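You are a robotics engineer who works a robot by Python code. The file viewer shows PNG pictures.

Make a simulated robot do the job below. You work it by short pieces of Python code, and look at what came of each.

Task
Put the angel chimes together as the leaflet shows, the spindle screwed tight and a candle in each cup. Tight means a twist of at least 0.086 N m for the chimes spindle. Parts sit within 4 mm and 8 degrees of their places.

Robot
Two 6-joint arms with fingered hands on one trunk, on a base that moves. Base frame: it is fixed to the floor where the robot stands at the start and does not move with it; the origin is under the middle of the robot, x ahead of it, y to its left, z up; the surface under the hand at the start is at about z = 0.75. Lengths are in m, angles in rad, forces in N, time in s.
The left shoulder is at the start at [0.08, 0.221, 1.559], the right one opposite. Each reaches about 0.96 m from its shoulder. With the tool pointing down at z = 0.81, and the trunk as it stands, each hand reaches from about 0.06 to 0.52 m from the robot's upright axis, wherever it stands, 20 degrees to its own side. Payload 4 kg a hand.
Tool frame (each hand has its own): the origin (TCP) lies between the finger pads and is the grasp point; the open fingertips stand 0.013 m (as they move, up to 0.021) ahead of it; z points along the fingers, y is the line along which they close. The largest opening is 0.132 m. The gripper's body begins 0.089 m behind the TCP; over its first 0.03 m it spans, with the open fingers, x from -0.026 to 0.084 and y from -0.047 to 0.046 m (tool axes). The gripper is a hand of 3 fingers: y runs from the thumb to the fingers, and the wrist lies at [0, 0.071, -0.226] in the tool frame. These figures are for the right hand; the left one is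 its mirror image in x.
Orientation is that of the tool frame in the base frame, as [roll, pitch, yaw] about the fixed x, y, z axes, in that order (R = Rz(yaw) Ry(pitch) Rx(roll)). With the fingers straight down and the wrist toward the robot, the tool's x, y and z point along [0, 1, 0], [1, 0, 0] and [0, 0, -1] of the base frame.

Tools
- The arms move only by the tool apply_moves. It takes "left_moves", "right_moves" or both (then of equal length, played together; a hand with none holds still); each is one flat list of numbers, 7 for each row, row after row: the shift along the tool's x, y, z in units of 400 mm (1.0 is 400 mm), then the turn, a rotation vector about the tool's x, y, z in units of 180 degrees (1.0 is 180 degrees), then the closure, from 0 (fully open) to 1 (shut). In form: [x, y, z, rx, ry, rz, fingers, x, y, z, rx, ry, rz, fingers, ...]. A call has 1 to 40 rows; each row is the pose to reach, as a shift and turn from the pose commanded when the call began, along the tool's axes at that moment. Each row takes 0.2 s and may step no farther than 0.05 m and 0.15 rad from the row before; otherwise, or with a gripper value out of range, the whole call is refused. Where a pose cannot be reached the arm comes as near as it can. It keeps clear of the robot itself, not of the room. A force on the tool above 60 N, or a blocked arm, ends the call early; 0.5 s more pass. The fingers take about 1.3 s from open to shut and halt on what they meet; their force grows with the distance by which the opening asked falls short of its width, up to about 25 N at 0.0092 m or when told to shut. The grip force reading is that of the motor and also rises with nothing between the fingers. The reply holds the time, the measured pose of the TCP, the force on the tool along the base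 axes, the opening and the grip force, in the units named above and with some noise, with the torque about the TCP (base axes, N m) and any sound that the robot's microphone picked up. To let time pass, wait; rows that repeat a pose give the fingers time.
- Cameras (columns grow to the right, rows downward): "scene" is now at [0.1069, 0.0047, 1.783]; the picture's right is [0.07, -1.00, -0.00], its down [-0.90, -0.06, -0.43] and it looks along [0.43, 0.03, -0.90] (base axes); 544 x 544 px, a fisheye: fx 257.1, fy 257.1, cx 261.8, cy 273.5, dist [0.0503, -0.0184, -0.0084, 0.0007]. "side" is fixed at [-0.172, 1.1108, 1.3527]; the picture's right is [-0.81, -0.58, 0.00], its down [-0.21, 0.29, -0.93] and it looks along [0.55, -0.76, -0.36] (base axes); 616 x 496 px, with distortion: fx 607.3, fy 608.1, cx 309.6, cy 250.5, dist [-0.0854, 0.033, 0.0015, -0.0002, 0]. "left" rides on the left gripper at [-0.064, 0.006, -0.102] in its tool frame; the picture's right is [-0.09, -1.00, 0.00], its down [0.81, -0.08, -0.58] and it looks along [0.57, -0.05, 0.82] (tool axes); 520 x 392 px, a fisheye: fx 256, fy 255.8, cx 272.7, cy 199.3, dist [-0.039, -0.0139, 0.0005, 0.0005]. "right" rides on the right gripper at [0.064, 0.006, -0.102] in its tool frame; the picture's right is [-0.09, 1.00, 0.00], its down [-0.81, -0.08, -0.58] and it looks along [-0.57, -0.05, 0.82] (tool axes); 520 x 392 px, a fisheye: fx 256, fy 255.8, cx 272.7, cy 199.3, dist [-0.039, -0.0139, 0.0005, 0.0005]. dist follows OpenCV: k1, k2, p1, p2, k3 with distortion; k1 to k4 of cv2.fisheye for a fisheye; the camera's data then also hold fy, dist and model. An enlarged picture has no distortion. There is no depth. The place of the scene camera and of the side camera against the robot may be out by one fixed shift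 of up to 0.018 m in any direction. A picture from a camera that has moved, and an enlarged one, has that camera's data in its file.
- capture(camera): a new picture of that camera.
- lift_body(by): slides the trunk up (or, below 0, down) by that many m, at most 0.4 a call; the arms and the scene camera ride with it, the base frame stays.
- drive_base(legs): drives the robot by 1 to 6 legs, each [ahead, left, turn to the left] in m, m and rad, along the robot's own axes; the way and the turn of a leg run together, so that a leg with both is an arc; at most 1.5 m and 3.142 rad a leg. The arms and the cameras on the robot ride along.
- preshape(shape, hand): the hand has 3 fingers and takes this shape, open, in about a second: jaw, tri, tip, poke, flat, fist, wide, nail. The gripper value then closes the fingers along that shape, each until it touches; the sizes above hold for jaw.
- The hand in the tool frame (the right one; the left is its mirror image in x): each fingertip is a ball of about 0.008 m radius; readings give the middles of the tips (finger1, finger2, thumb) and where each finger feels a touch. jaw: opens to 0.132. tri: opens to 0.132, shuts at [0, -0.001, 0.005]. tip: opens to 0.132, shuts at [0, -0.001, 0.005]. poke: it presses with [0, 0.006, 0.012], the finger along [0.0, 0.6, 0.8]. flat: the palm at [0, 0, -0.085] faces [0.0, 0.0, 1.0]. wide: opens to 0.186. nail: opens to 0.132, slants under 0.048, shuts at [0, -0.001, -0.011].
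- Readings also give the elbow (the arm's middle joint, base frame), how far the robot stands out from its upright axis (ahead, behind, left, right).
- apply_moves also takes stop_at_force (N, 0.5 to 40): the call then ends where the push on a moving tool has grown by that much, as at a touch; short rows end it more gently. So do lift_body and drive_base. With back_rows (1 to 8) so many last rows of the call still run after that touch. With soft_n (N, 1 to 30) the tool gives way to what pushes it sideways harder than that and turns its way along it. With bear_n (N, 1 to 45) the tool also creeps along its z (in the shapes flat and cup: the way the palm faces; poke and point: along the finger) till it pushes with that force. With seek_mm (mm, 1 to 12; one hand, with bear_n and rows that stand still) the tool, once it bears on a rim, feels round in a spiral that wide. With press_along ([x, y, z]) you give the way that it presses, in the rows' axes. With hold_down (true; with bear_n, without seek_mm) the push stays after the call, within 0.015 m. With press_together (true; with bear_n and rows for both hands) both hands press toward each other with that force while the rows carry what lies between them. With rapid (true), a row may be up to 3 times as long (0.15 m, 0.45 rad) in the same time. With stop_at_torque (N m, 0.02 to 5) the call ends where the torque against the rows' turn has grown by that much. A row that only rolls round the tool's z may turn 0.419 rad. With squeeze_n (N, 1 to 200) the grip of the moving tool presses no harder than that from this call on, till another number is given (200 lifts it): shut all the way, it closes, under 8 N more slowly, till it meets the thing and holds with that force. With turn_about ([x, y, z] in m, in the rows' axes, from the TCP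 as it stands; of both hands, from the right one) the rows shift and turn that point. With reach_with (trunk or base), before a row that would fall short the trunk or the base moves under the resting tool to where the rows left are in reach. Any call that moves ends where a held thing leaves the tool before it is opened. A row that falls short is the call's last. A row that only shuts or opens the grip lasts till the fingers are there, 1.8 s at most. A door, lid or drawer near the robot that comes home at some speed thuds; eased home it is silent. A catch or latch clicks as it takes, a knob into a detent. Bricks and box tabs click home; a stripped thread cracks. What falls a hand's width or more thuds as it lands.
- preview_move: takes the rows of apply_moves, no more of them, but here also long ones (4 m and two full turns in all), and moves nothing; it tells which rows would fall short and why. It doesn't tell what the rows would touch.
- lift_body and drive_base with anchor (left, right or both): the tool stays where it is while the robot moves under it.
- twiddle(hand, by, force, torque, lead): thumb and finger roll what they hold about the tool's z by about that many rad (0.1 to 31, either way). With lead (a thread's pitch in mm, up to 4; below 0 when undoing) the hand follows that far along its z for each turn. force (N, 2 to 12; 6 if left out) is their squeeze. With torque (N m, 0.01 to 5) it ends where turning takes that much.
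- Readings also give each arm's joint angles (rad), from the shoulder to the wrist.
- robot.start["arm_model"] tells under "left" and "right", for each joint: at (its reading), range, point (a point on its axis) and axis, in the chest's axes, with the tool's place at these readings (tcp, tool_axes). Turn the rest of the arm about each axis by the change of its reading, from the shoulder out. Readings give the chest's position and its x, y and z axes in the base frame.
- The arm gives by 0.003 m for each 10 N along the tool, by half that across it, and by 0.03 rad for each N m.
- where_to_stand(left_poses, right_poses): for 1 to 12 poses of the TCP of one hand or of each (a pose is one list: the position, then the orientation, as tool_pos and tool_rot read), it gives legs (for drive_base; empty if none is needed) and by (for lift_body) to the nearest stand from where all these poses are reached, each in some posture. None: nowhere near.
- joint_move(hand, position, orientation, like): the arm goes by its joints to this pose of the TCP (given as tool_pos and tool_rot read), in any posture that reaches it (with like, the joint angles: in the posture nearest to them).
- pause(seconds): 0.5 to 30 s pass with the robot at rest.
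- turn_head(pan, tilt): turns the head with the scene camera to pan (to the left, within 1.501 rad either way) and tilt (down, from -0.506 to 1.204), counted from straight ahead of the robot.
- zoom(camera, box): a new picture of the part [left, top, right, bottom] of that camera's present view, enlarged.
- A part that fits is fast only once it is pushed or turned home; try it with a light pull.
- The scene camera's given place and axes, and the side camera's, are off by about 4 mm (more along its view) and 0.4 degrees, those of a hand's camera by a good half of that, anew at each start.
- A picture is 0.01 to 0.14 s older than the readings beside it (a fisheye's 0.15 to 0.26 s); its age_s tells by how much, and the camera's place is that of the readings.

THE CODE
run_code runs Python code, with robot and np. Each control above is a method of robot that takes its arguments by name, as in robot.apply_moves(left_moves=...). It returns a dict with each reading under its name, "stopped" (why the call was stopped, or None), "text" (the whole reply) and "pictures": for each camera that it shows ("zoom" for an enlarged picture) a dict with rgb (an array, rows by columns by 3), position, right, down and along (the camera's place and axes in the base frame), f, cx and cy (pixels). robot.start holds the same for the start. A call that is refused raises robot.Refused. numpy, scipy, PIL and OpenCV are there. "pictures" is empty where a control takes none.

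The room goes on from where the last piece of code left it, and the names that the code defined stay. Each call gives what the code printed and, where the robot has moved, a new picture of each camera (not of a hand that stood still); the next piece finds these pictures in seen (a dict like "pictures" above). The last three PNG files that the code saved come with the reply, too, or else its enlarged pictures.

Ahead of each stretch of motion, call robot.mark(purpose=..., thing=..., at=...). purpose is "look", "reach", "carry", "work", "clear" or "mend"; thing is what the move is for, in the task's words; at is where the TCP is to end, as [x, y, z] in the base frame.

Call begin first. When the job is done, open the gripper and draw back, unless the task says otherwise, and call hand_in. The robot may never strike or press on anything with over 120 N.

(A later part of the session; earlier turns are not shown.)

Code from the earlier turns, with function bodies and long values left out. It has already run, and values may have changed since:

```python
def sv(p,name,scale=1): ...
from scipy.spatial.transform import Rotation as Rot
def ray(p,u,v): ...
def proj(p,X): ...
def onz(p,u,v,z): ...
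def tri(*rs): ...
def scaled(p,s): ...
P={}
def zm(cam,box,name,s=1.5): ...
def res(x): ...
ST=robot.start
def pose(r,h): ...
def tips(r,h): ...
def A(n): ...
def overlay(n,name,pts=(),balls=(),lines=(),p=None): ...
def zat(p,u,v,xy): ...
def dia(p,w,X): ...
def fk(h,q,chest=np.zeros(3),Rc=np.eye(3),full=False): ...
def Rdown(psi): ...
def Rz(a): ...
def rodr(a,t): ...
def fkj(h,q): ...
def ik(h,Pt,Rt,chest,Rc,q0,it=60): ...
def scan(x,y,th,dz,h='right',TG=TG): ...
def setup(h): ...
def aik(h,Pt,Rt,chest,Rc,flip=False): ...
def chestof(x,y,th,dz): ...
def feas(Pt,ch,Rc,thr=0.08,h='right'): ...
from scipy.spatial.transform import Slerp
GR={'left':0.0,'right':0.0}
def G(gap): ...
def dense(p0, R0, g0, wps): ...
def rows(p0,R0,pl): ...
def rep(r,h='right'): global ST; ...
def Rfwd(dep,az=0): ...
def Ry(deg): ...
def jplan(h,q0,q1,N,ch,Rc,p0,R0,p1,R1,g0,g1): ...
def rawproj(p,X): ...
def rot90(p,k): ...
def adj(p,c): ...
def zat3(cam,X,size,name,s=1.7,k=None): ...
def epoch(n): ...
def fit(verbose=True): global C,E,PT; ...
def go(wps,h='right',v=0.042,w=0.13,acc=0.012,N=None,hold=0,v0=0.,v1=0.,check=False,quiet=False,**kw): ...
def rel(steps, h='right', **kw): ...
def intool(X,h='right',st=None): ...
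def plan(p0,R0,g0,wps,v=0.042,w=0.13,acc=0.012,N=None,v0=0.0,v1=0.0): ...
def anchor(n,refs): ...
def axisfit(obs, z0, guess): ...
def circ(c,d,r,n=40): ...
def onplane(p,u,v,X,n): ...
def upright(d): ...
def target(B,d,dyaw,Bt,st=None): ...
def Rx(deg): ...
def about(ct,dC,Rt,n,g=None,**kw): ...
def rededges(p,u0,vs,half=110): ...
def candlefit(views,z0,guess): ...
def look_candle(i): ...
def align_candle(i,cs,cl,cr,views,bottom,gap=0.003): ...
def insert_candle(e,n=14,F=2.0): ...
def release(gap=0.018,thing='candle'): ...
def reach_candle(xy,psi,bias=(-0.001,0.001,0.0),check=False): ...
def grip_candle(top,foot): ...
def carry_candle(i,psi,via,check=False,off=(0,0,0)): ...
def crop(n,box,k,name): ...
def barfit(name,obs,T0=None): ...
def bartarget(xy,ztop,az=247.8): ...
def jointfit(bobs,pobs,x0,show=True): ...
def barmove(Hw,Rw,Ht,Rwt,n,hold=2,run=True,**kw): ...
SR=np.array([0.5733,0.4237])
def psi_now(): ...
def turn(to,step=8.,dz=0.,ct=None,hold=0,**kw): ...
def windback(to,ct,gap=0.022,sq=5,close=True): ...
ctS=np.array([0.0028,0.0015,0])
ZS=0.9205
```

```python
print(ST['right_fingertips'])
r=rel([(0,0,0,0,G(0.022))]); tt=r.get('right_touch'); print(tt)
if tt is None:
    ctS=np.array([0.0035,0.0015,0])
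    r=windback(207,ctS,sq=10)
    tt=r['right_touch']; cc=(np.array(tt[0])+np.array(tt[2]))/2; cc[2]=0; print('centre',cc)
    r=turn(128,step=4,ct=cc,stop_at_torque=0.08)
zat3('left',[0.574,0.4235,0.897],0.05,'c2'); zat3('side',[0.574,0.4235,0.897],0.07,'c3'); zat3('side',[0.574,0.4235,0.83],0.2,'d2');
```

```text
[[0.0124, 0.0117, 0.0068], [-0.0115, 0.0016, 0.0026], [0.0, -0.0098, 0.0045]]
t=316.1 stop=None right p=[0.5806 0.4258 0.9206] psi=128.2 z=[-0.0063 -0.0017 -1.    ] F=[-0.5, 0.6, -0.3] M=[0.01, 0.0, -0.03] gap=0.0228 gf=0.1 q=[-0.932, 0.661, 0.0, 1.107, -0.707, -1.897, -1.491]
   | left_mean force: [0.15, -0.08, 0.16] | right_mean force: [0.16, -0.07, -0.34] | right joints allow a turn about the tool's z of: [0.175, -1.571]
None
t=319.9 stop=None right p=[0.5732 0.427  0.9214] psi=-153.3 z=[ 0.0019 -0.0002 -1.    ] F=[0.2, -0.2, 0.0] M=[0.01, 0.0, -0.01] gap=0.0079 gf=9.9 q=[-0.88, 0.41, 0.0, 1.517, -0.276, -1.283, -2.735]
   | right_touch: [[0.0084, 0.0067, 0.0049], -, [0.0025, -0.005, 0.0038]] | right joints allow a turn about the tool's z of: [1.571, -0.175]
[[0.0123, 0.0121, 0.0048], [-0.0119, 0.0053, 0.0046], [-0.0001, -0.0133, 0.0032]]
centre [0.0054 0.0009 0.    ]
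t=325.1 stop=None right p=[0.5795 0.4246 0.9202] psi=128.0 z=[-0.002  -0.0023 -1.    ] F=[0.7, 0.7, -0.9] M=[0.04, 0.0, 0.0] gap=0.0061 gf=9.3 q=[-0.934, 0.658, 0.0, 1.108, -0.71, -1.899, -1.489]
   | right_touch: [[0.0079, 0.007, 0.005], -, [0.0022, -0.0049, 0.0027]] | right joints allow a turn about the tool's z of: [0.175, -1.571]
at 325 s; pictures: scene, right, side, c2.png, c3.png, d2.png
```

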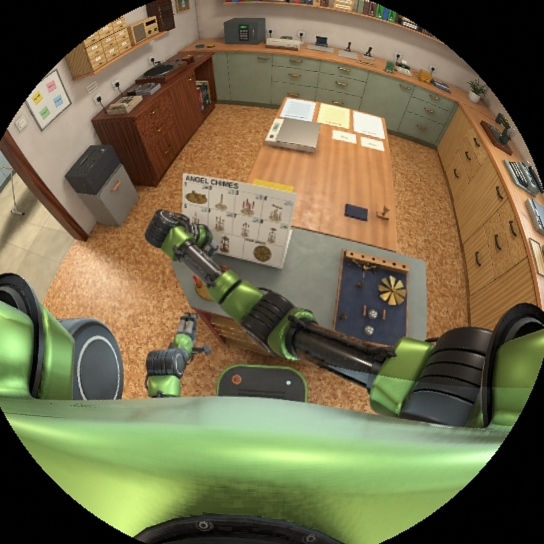

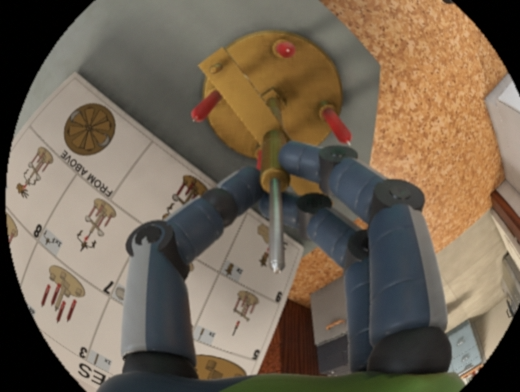

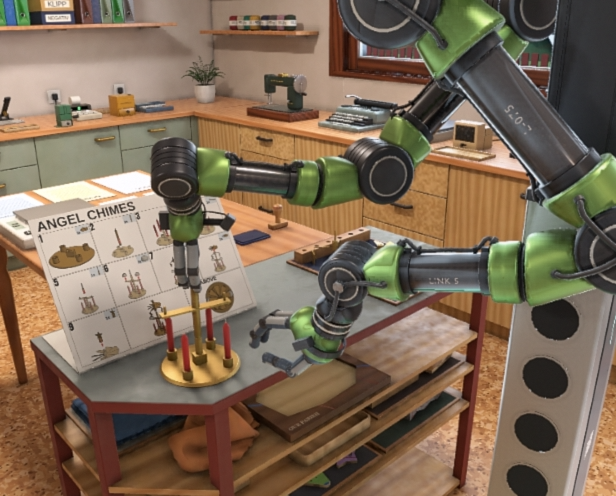

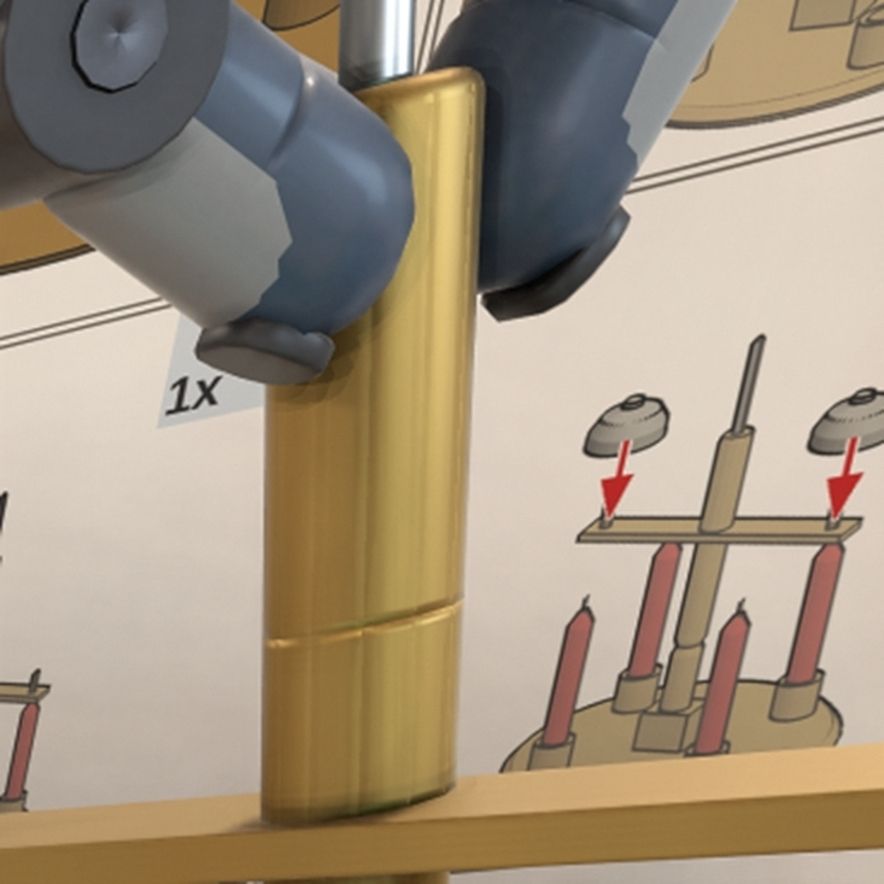

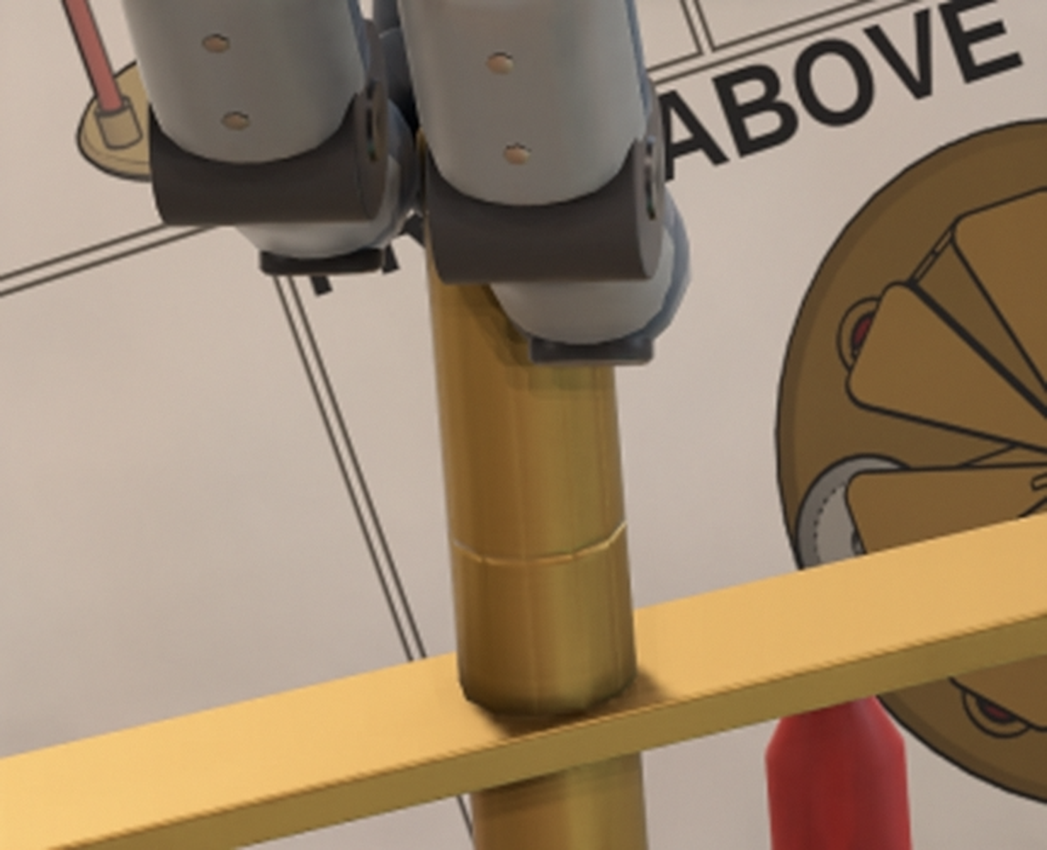

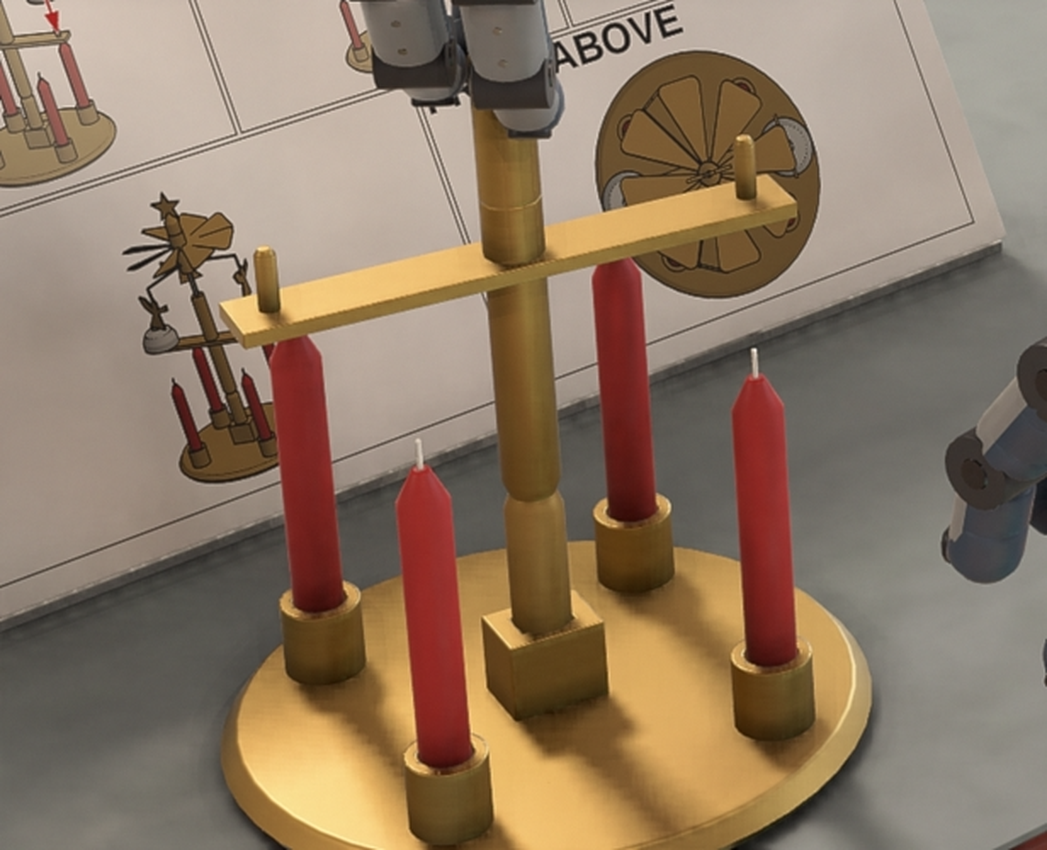

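```python
pA=zat3('left',[0.574,0.4235,0.879],0.03,'e1'); pB=zat3('side',[0.574,0.4235,0.879],0.05,'e2')
print(pA['position'],pA['f'],pA['rgb'].shape)
print(ST['text'])
```

```text
[0.307  0.3825 0.9174] 3297.66 (884, 884, 3)
time: 325.1
left_tool_pos: [0.3922, 0.4455, 0.8603]
left_tool_rot: [2.093, 0.002, 1.576]
left_ft_force: [0.4, 0.5, 0.1]
left_moment: [-0.02, 0.03, 0.01]
left_finger_gap: 0.0121
left_gripper_force: 0.1
left_shape: jaw
left_fingertips: [[-0.0114, 0.0148, 0.0055], [0.0115, 0.0149, 0.0051], [-0.0002, -0.0169, 0.0037]]
left_joint angles: [0.171, -0.918, 0.0, 2.307, 0.068, -1.044, -0.195]
left_elbow: [-0.0949, 0.3843, 1.1351]
right_tool_pos: [0.5795, 0.4246, 0.9202]
right_tool_rot: [-3.141, -0.003, -2.479]
right_ft_force: [0.7, 0.7, -0.9]
right_moment: [0.04, 0.0, 0.0]
right_finger_gap: 0.0061
right_gripper_force: 9.3
right_shape: tip
right_fingertips: [[0.0122, 0.0114, 0.0044], [-0.0131, -0.0001, 0.0025], [-0.0003, -0.0111, 0.0027]]
right_touch: [[0.0079, 0.007, 0.005], -, [0.0022, -0.0049, 0.0027]]
right_joint angles: [-0.934, 0.658, 0.0, 1.108, -0.71, -1.899, -1.489]
right_elbow: [0.3349, 0.2009, 1.118]
right joints allow a turn about the tool's z of: [0.175, -1.571]
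trunk travel left (down, up): [-0.644, 0.196]
robot x, y, heading: [0.0957, 0.2123, 0.007]
stands out: [0.526, 0.29, 0.331, 0.32]
chest position: [0.0995, 0.2149, 1.3914]
chest axes: [[1.0, 0.0059, -0.0011], [-0.0059, 1.0, -0.0013], [0.0011, 0.0013, 1.0]]
head pan, tilt: [0.068, 1.117]
at 325 s; pictures: e1.png, e2.png
```

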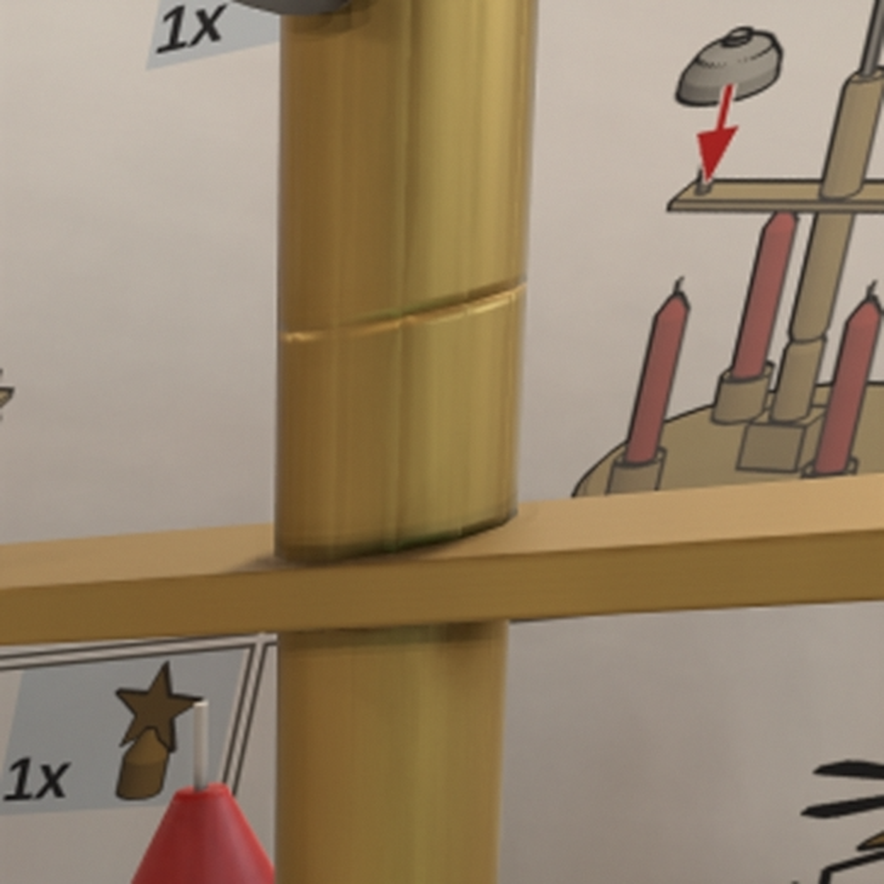

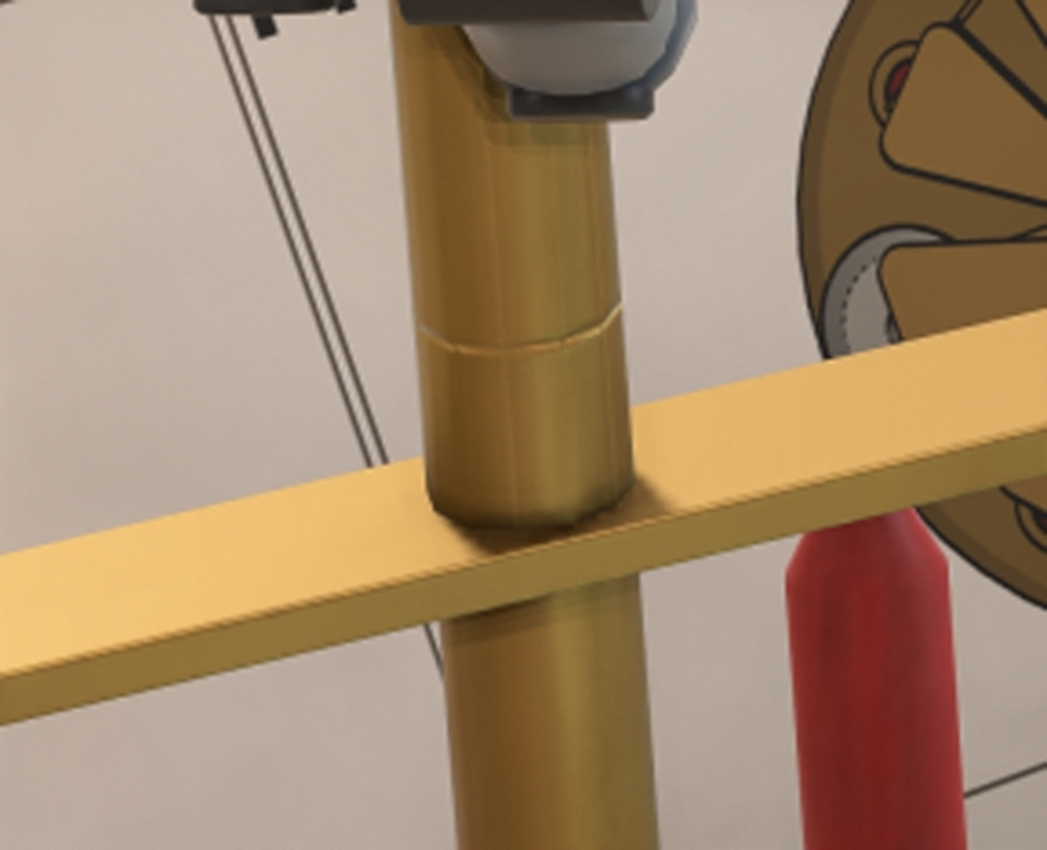

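```python
def avgM(n=8):
    global ST
    out=[]
    for i in range(n):
        r=robot.pause(seconds=0.5); out.append(r['right_moment']+r['right_ft_force'])
    ST=r; out=np.array(out); print('M',out[:,:3].mean(0),'+-',out[:,:3].std(0)/np.sqrt(n),'F',out[:,3:].mean(0),'Mz',out[:,2]); return out
m1=avgM(8); print(ST['text'])
```

```text
M [ 0.0075 -0.0087  0.0062] +- [0.0066 0.0062 0.0066] F [ 0.325  0.25  -0.45 ] Mz [ 0.04 -0.01 -0.01  0.02 -0.02  0.01  0.02  0.  ]
time: 329.2
left_tool_pos: [0.3923, 0.4455, 0.8603]
left_tool_rot: [2.093, 0.002, 1.576]
left_ft_force: [0.2, -0.3, -0.1]
left_mean force: [-0.23, -0.31, -0.13]
left_moment: [0.02, -0.02, 0.01]
left_finger_gap: 0.0121
left_gripper_force: 0.2
left_shape: jaw
left_fingertips: [[-0.0114, 0.0148, 0.0055], [0.0115, 0.0149, 0.0051], [-0.0002, -0.0169, 0.0037]]
left_joint angles: [0.171, -0.918, 0.0, 2.307, 0.068, -1.044, -0.195]
left_elbow: [-0.092, 0.3879, 1.1304]
right_tool_pos: [0.5795, 0.4244, 0.9203]
right_tool_rot: [-3.141, -0.003, -2.479]
right_ft_force: [-0.1, -0.9, -1.0]
right_mean force: [0.25, -0.11, -0.45]
right_moment: [0.01, 0.0, 0.0]
right_finger_gap: 0.0061
right_gripper_force: 9.8
right_shape: tip
right_fingertips: [[0.0122, 0.0114, 0.0044], [-0.0131, -0.0001, 0.0025], [-0.0003, -0.0111, 0.0027]]
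right_touch: [[0.0074, 0.0071, 0.0051], -, [0.0021, -0.005, 0.0027]]
right_joint angles: [-0.934, 0.658, 0.0, 1.11, -0.712, -1.899, -1.489]
right_elbow: [0.3349, 0.2009, 1.118]
trunk travel left (down, up): [-0.644, 0.196]
robot x, y, heading: [0.0957, 0.2123, 0.007]
stands out: [0.526, 0.29, 0.331, 0.32]
chest position: [0.0995, 0.2149, 1.3914]
chest axes: [[1.0, 0.0059, -0.0011], [-0.0059, 1.0, -0.0013], [0.0011, 0.0013, 1.0]]
head pan, tilt: [0.068, 1.117]
at 329 s; pictures: scene, side
```

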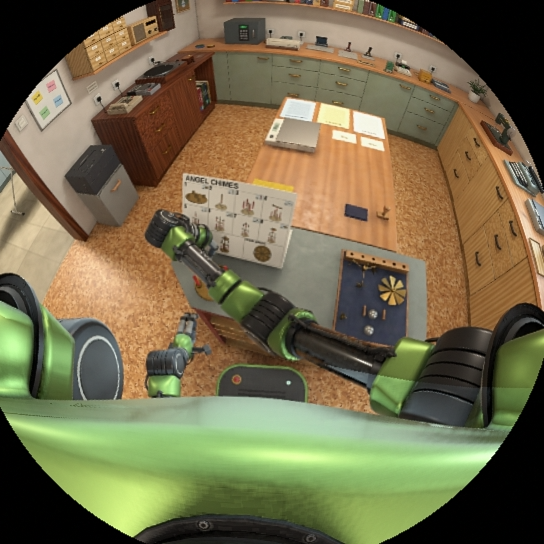

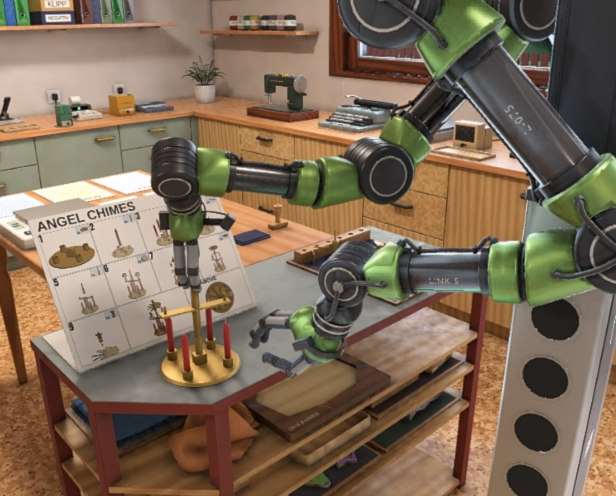

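```python
P['e0']=P['e1']
r=windback(207,np.array([0.0035,0.0015,0]),sq=10)
tt=r['right_touch']; cc=(np.array(tt[0])+np.array(tt[2]))/2; cc[2]=0; print('centre',cc)
zat3('side',[0.574,0.4235,0.879],0.05,'e3')
r=turn(128,step=4,ct=cc,stop_at_torque=0.05)
zat3('left',[0.574,0.4235,0.879],0.03,'e1'); zat3('side',[0.574,0.4235,0.879],0.05,'e2');
```

```text
t=334.4 stop=None right p=[0.5733 0.4274 0.9217] psi=-152.9 z=[ 0.0008 -0.0029 -1.    ] F=[-0.1, -0.3, 0.6] M=[0.0, 0.03, 0.0] gap=0.0046 gf=10.2 q=[-0.878, 0.414, 0.0, 1.515, -0.272, -1.285, -2.74]
   | right_touch: [[0.0079, 0.0089, 0.0047], -, [0.0018, -0.0047, 0.0027]] | right joints allow a turn about the tool's z of: [1.571, -0.175]
[[0.0125, 0.014, 0.0067], [-0.0118, 0.0019, 0.0037], [-0.0004, -0.0099, 0.0038]]
centre [0.0049 0.0021 0.    ]
t=339.8 stop=stopped in row 17 (right hand): the torque grew by the amount asked; the commanded pose is now the measured one right p=[0.5765 0.4246 0.9217] psi=145.6 z=[-0.0047 -0.0004 -1.    ] F=[0.5, 1.1, 0.6] M=[0.01, 0.0, 0.02] gap=0.0037 gf=10.3 q=[-0.941, 0.586, 0.0, 1.234, -0.709, -1.749, -1.751]
   | right_touch: [[0.0091, 0.009, 0.004], -, [0.0018, -0.0037, 0.0031]] | right joints allow a turn about the tool's z of: [0.524, -1.222] | stopped in row 17 (right hand): the torque grew by the amount asked; the commanded pose is now the measured one
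at 340 s; pictures: scene, right, side, e3.png, e1.png, e2.png
```

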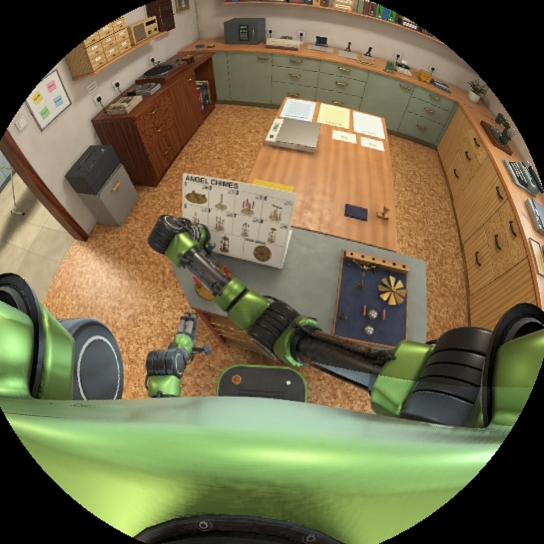

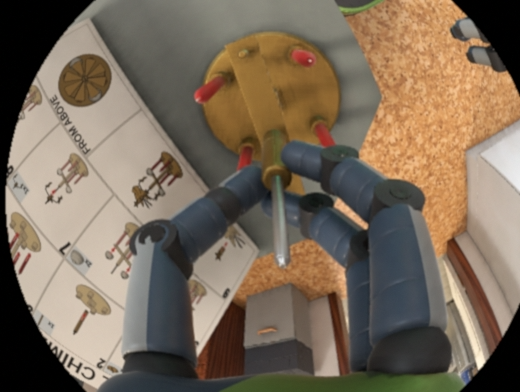

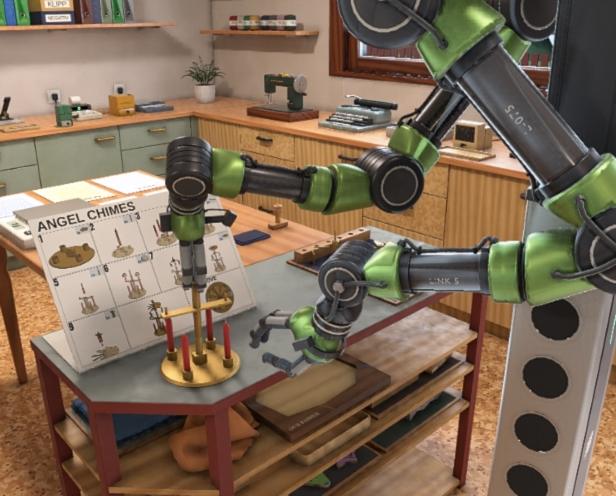

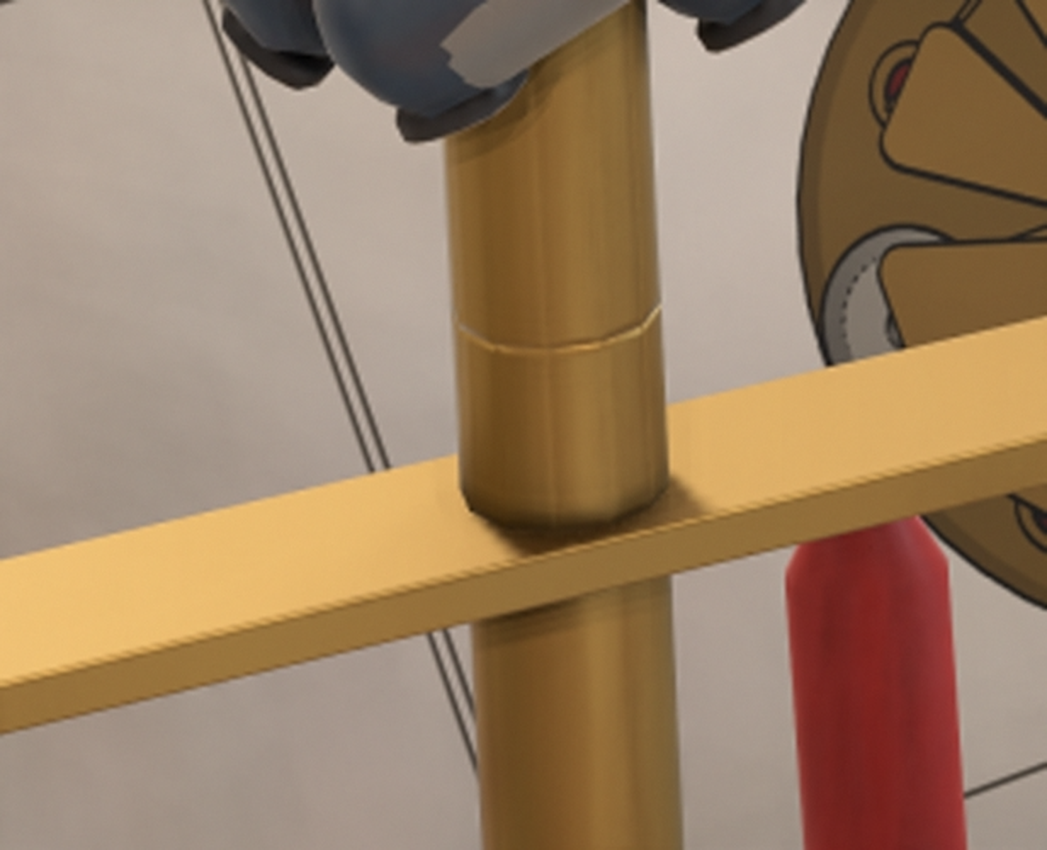

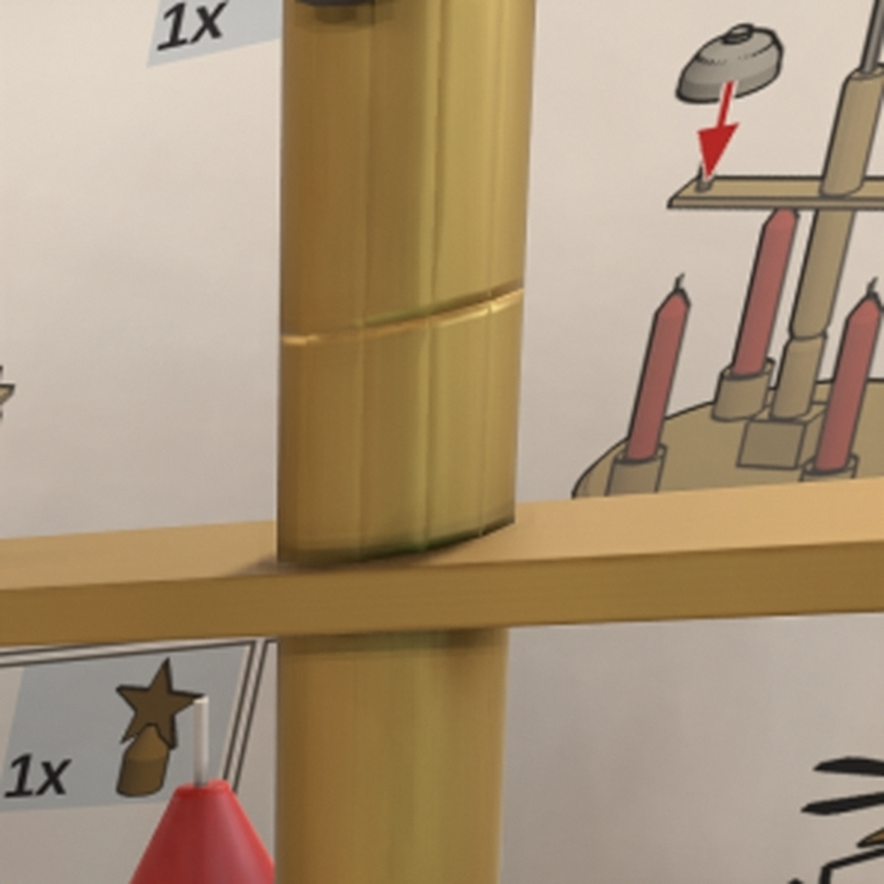

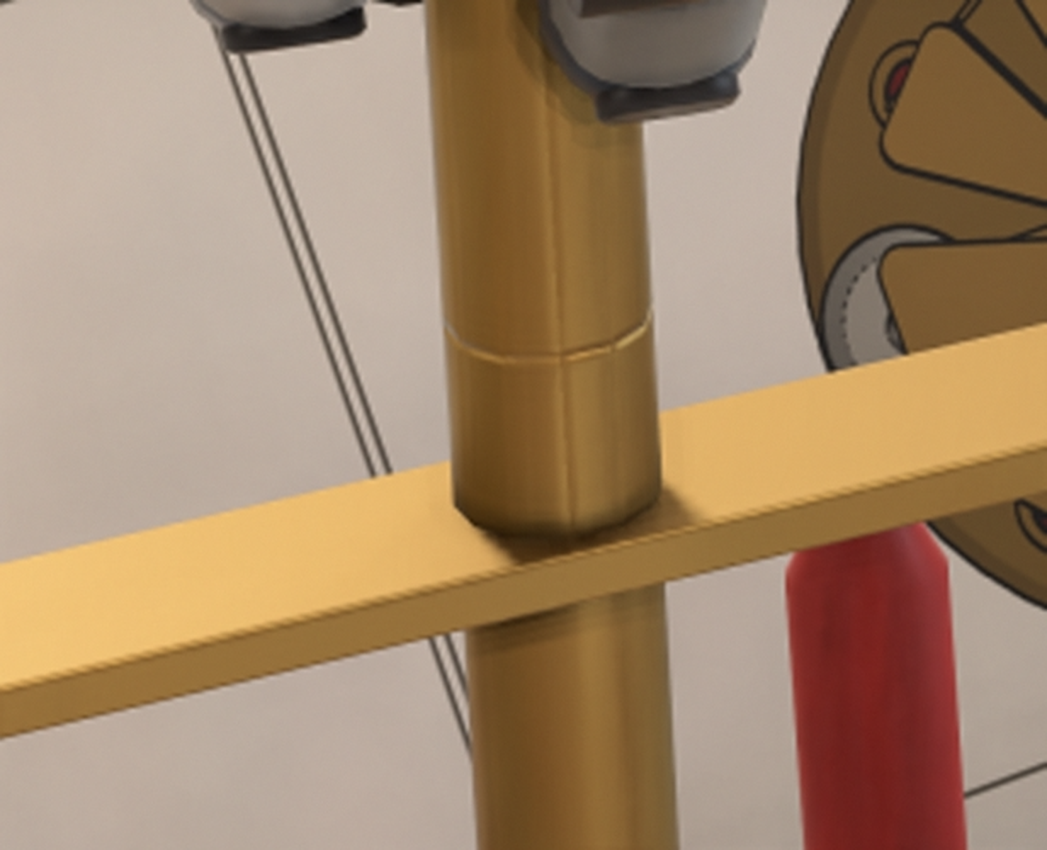

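```python
tt=ST['right_touch']; cc=(np.array(tt[0])+np.array(tt[2]))/2; cc[2]=0
r=turn(128,step=2.5,ct=cc,stop_at_torque=0.085)
m2=avgM(4)
zat3('left',[0.574,0.4235,0.879],0.03,'e1'); zat3('side',[0.574,0.4235,0.879],0.05,'e2'); zat3('side',[0.574,0.4235,0.83],0.2,'d2');
```

```text
t=341.9 stop=None right p=[0.5774 0.4241 0.9226] psi=128.1 z=[-0.0076 -0.0001 -1.    ] F=[0.5, -0.2, -0.2] M=[-0.02, -0.04, 0.01] gap=0.0039 gf=3.8 q=[-0.934, 0.653, 0.0, 1.121, -0.709, -1.902, -1.492]
   | right_touch: [[0.0085, 0.0081, 0.0055], -, [0.0015, -0.0042, 0.0041]] | right joints allow a turn about the tool's z of: [0.175, -1.571]
M [0.0175 0.01   0.015 ] +- [0.0065 0.005  0.0075] F [ 0.225 -0.075 -0.075] Mz [ 0.03  0.02 -0.01  0.02]
at 344 s; pictures: scene, right, side, e1.png, e2.png, d2.png
```

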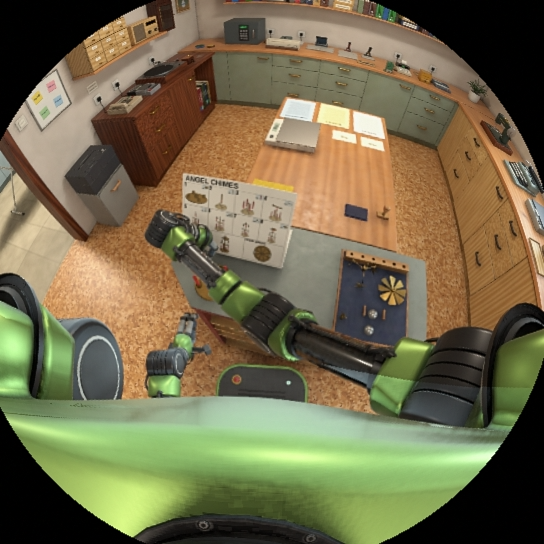

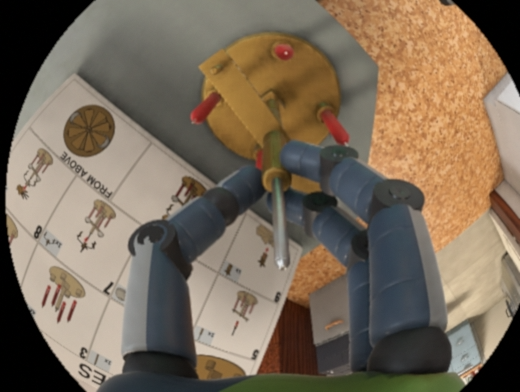

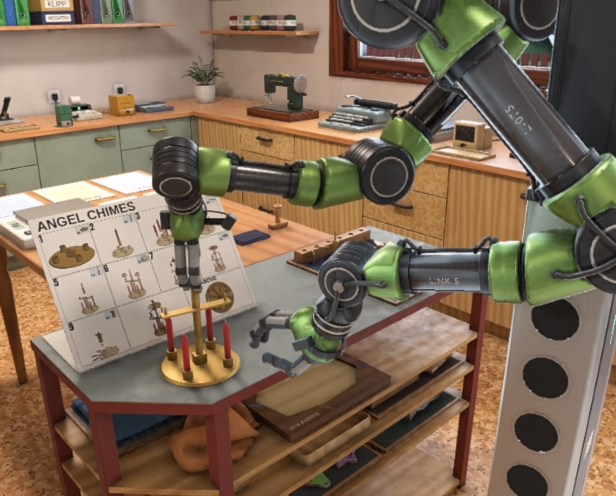

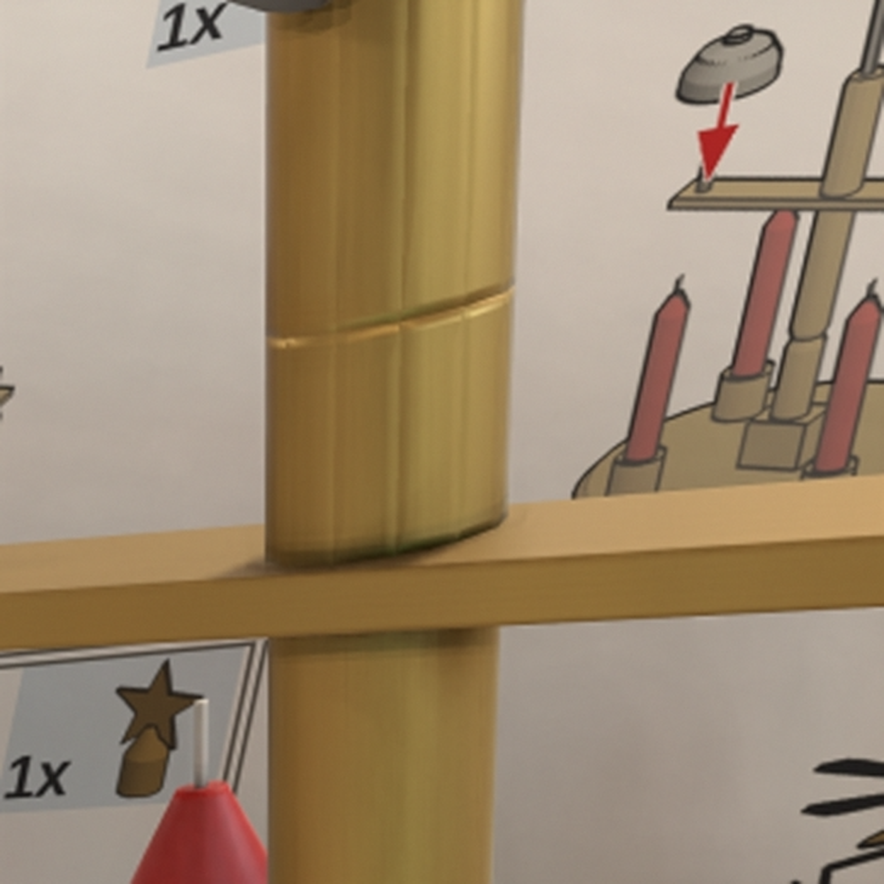

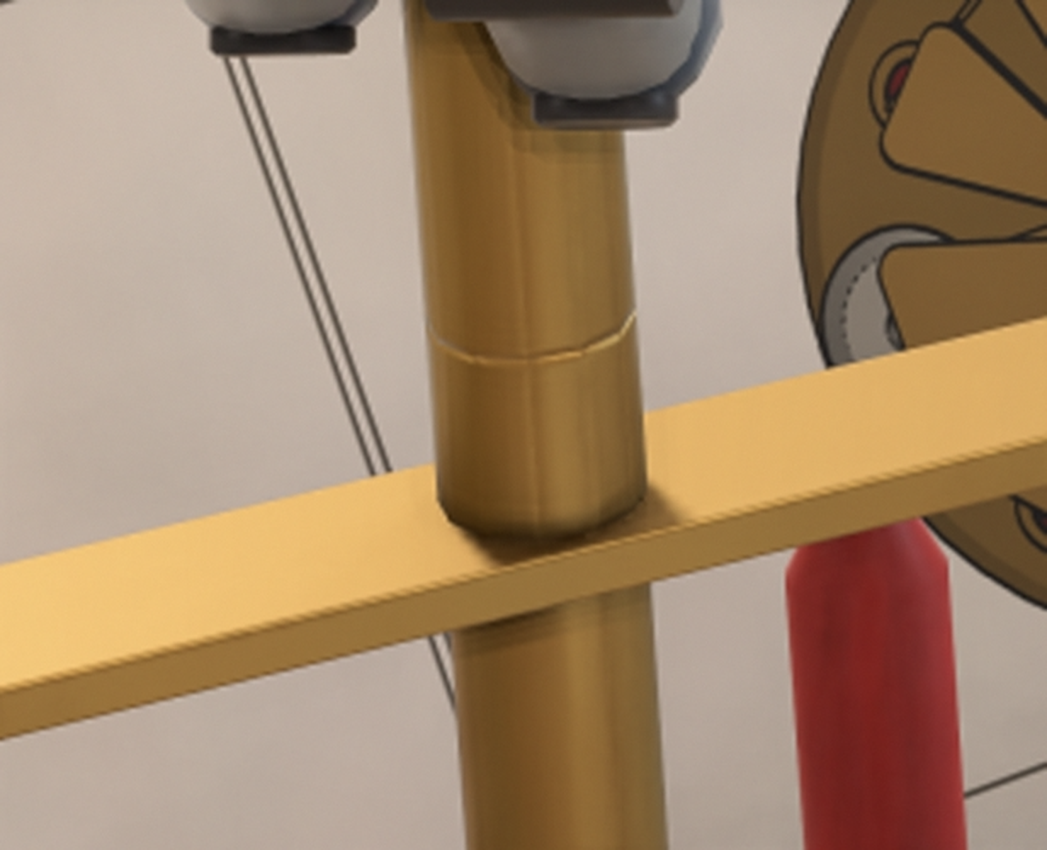

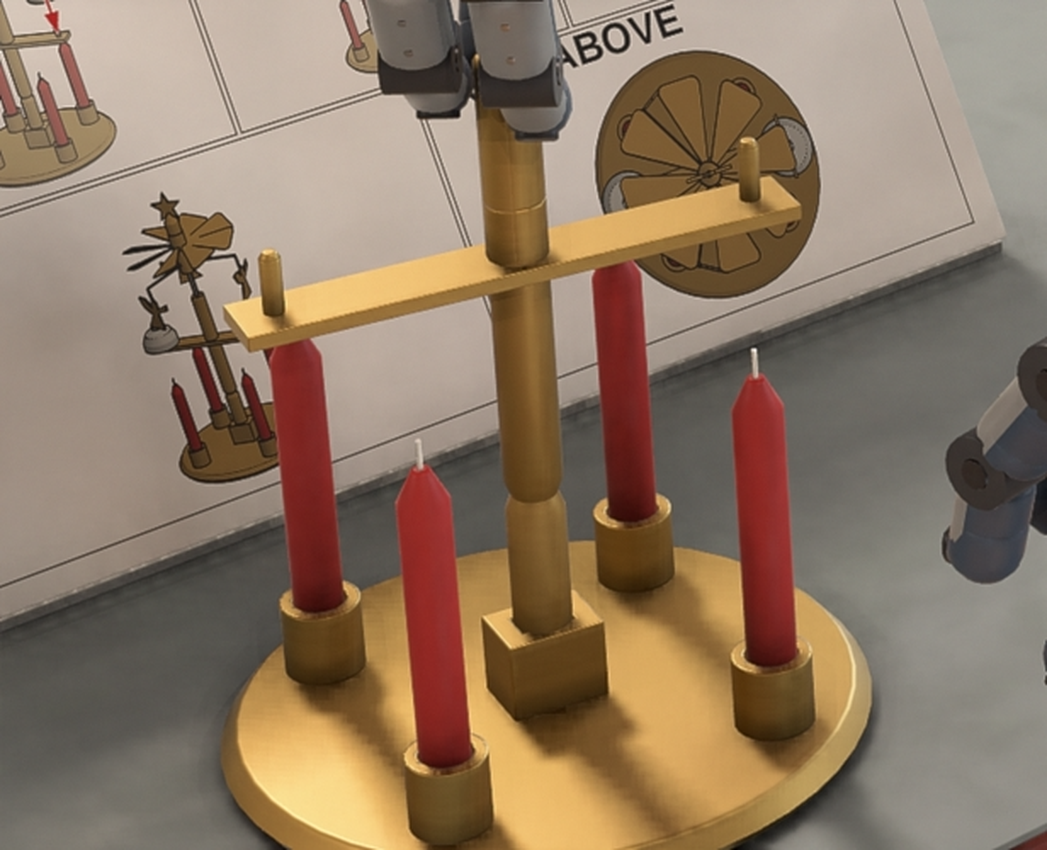

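```python
r=rel([(0,0,0,0,G(0.022))]); print(r.get('right_touch'))
m0=avgM(4)
r=windback(200,np.array([0.0035,0.0015,0]),sq=16,close=False)
zat3('right',[0.574,0.4235,0.92],0.10,'s1'); s1=A('s1'); pp,RR=pose(ST,'right')
```

```text
t=345.4 stop=None right p=[0.5769 0.4242 0.9228] psi=128.0 z=[-0.0076 -0.0001 -1.    ] F=[-0.3, -0.2, -0.3] M=[-0.03, -0.03, -0.02] gap=0.0207 gf=0.1 q=[-0.934, 0.653, 0.0, 1.121, -0.709, -1.904, -1.492]
   | left_mean force: [-0.03, 0.0, -0.18] | right_mean force: [0.02, -0.15, -0.05] | right joints allow a turn about the tool's z of: [0.175, -1.571]
None
M [0.02   0.     0.0125] +- [0.0127 0.0087 0.0041] F [-0.175 -0.6    0.15 ] Mz [0.01 0.   0.02 0.02]
t=349.8 stop=None right p=[0.5746 0.4271 0.9189] psi=-160.1 z=[ 0.0063 -0.0009 -1.    ] F=[-0.2, 0.5, 0.0] M=[0.0, 0.0, 0.02] gap=0.0209 gf=0.0 q=[-0.892, 0.421, 0.0, 1.499, -0.36, -1.309, -2.608]
   | right joints allow a turn about the tool's z of: [1.396, -0.349]
[[0.0122, 0.0198, 0.0068], [-0.0116, 0.0191, 0.0053], [0.0003, -0.0208, 0.0038]]
at 350 s; pictures: scene, right, side, s1.png
```

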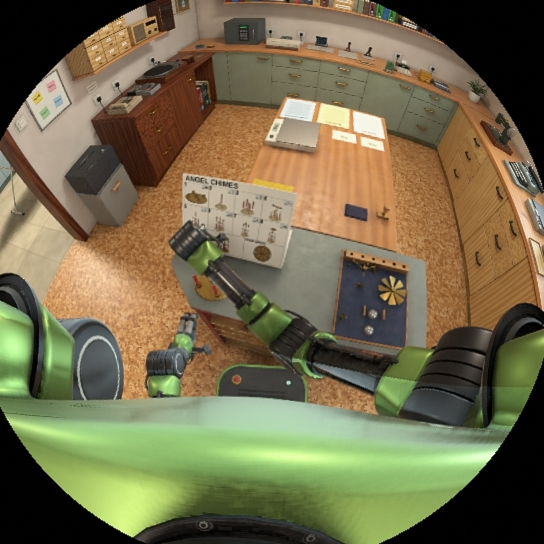

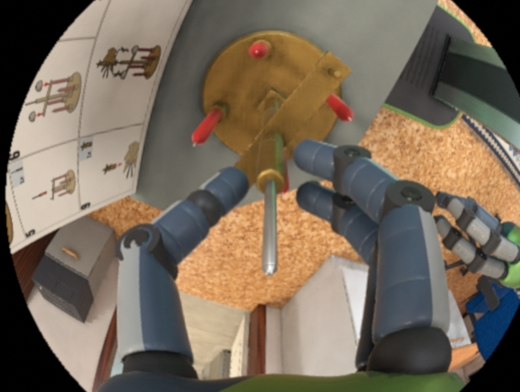

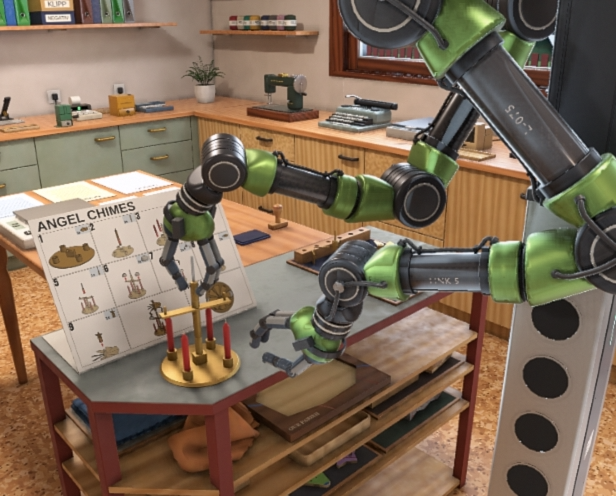

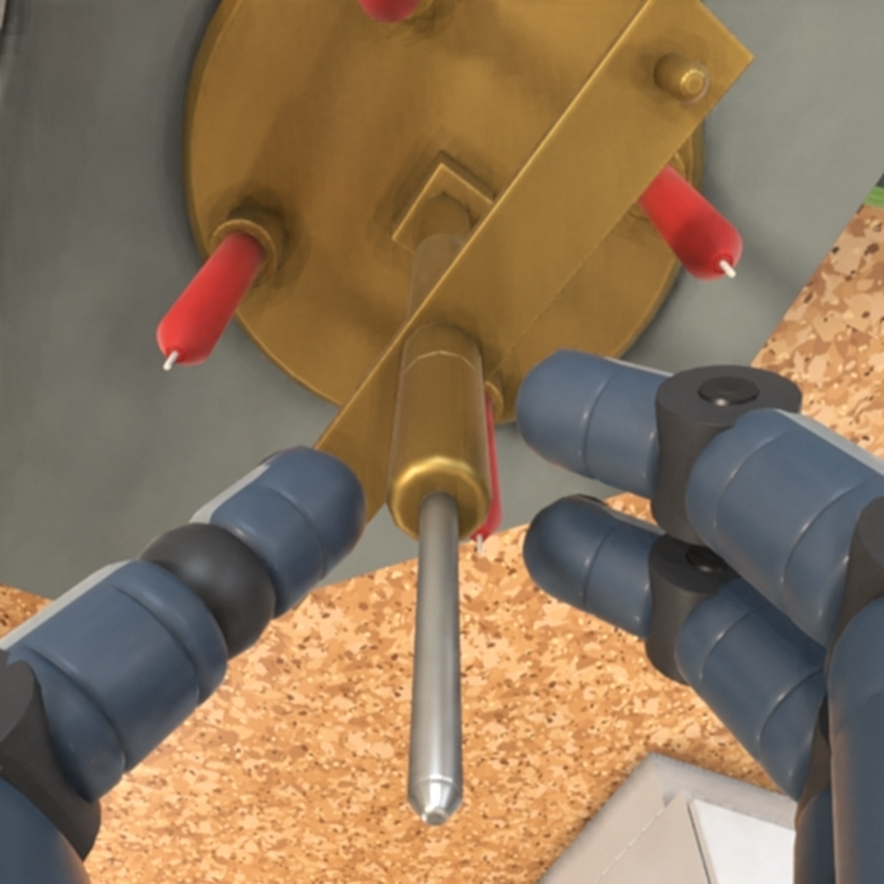

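```python
r=rel([(0,0,0,0,1.0)],squeeze_n=16); print(r['right_fingertips'])
tt=r['right_touch']; cc=(np.array(tt[0])+np.array(tt[2]))/2; cc[2]=0; print('centre',cc)
zat3('side',[0.574,0.4235,0.879],0.05,'e3')
if 0.002<cc[0]<0.0075:
    r=turn(170,step=3,ct=cc,stop_at_torque=0.11); print(r['right_fingertips'])
zat3('side',[0.574,0.4235,0.879],0.05,'e2'); zat3('side',[0.574,0.4235,0.83],0.2,'d2');
```

```text
t=351.0 stop=None right p=[0.5747 0.4269 0.9187] psi=-160.1 z=[ 0.0037  0.0003 -1.    ] F=[0.6, -1.0, 0.7] M=[-0.01, 0.03, 0.04] gap=0.0025 gf=16.4 q=[-0.892, 0.421, 0.0, 1.499, -0.36, -1.309, -2.606]
   | left_mean force: [0.31, -0.27, 0.09] | right_mean force: [0.22, 0.06, 0.06] | right_touch: [[0.0074, 0.0072, 0.0063], -, [0.0018, -0.0059, 0.0038]] | right joints allow a turn about the tool's z of: [1.396, -0.349]
[[0.0123, 0.0106, 0.0055], [-0.0123, 0.0039, 0.004], [-0.0004, -0.0117, 0.0044]]
centre [0.0046 0.0006 0.    ]
t=355.3 stop=None right p=[0.5762 0.4255 0.9207] psi=170.2 z=[ 0.0068 -0.0052 -1.    ] F=[0.4, -0.3, 1.2] M=[-0.07, 0.07, 0.08] gap=0.0026 gf=16.2 q=[-0.934, 0.497, 0.0, 1.372, -0.623, -1.522, -2.114]
   | right_touch: [[0.0084, 0.0078, 0.0056], -, [0.0004, -0.004, 0.0029]] | right joints allow a turn about the tool's z of: [0.873, -0.873]
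[[0.0123, 0.0106, 0.0055], [-0.012, -0.0005, 0.0012], [-0.0002, -0.0101, 0.003]]
at 355 s; pictures: scene, right, side, e3.png, e2.png, d2.png
```

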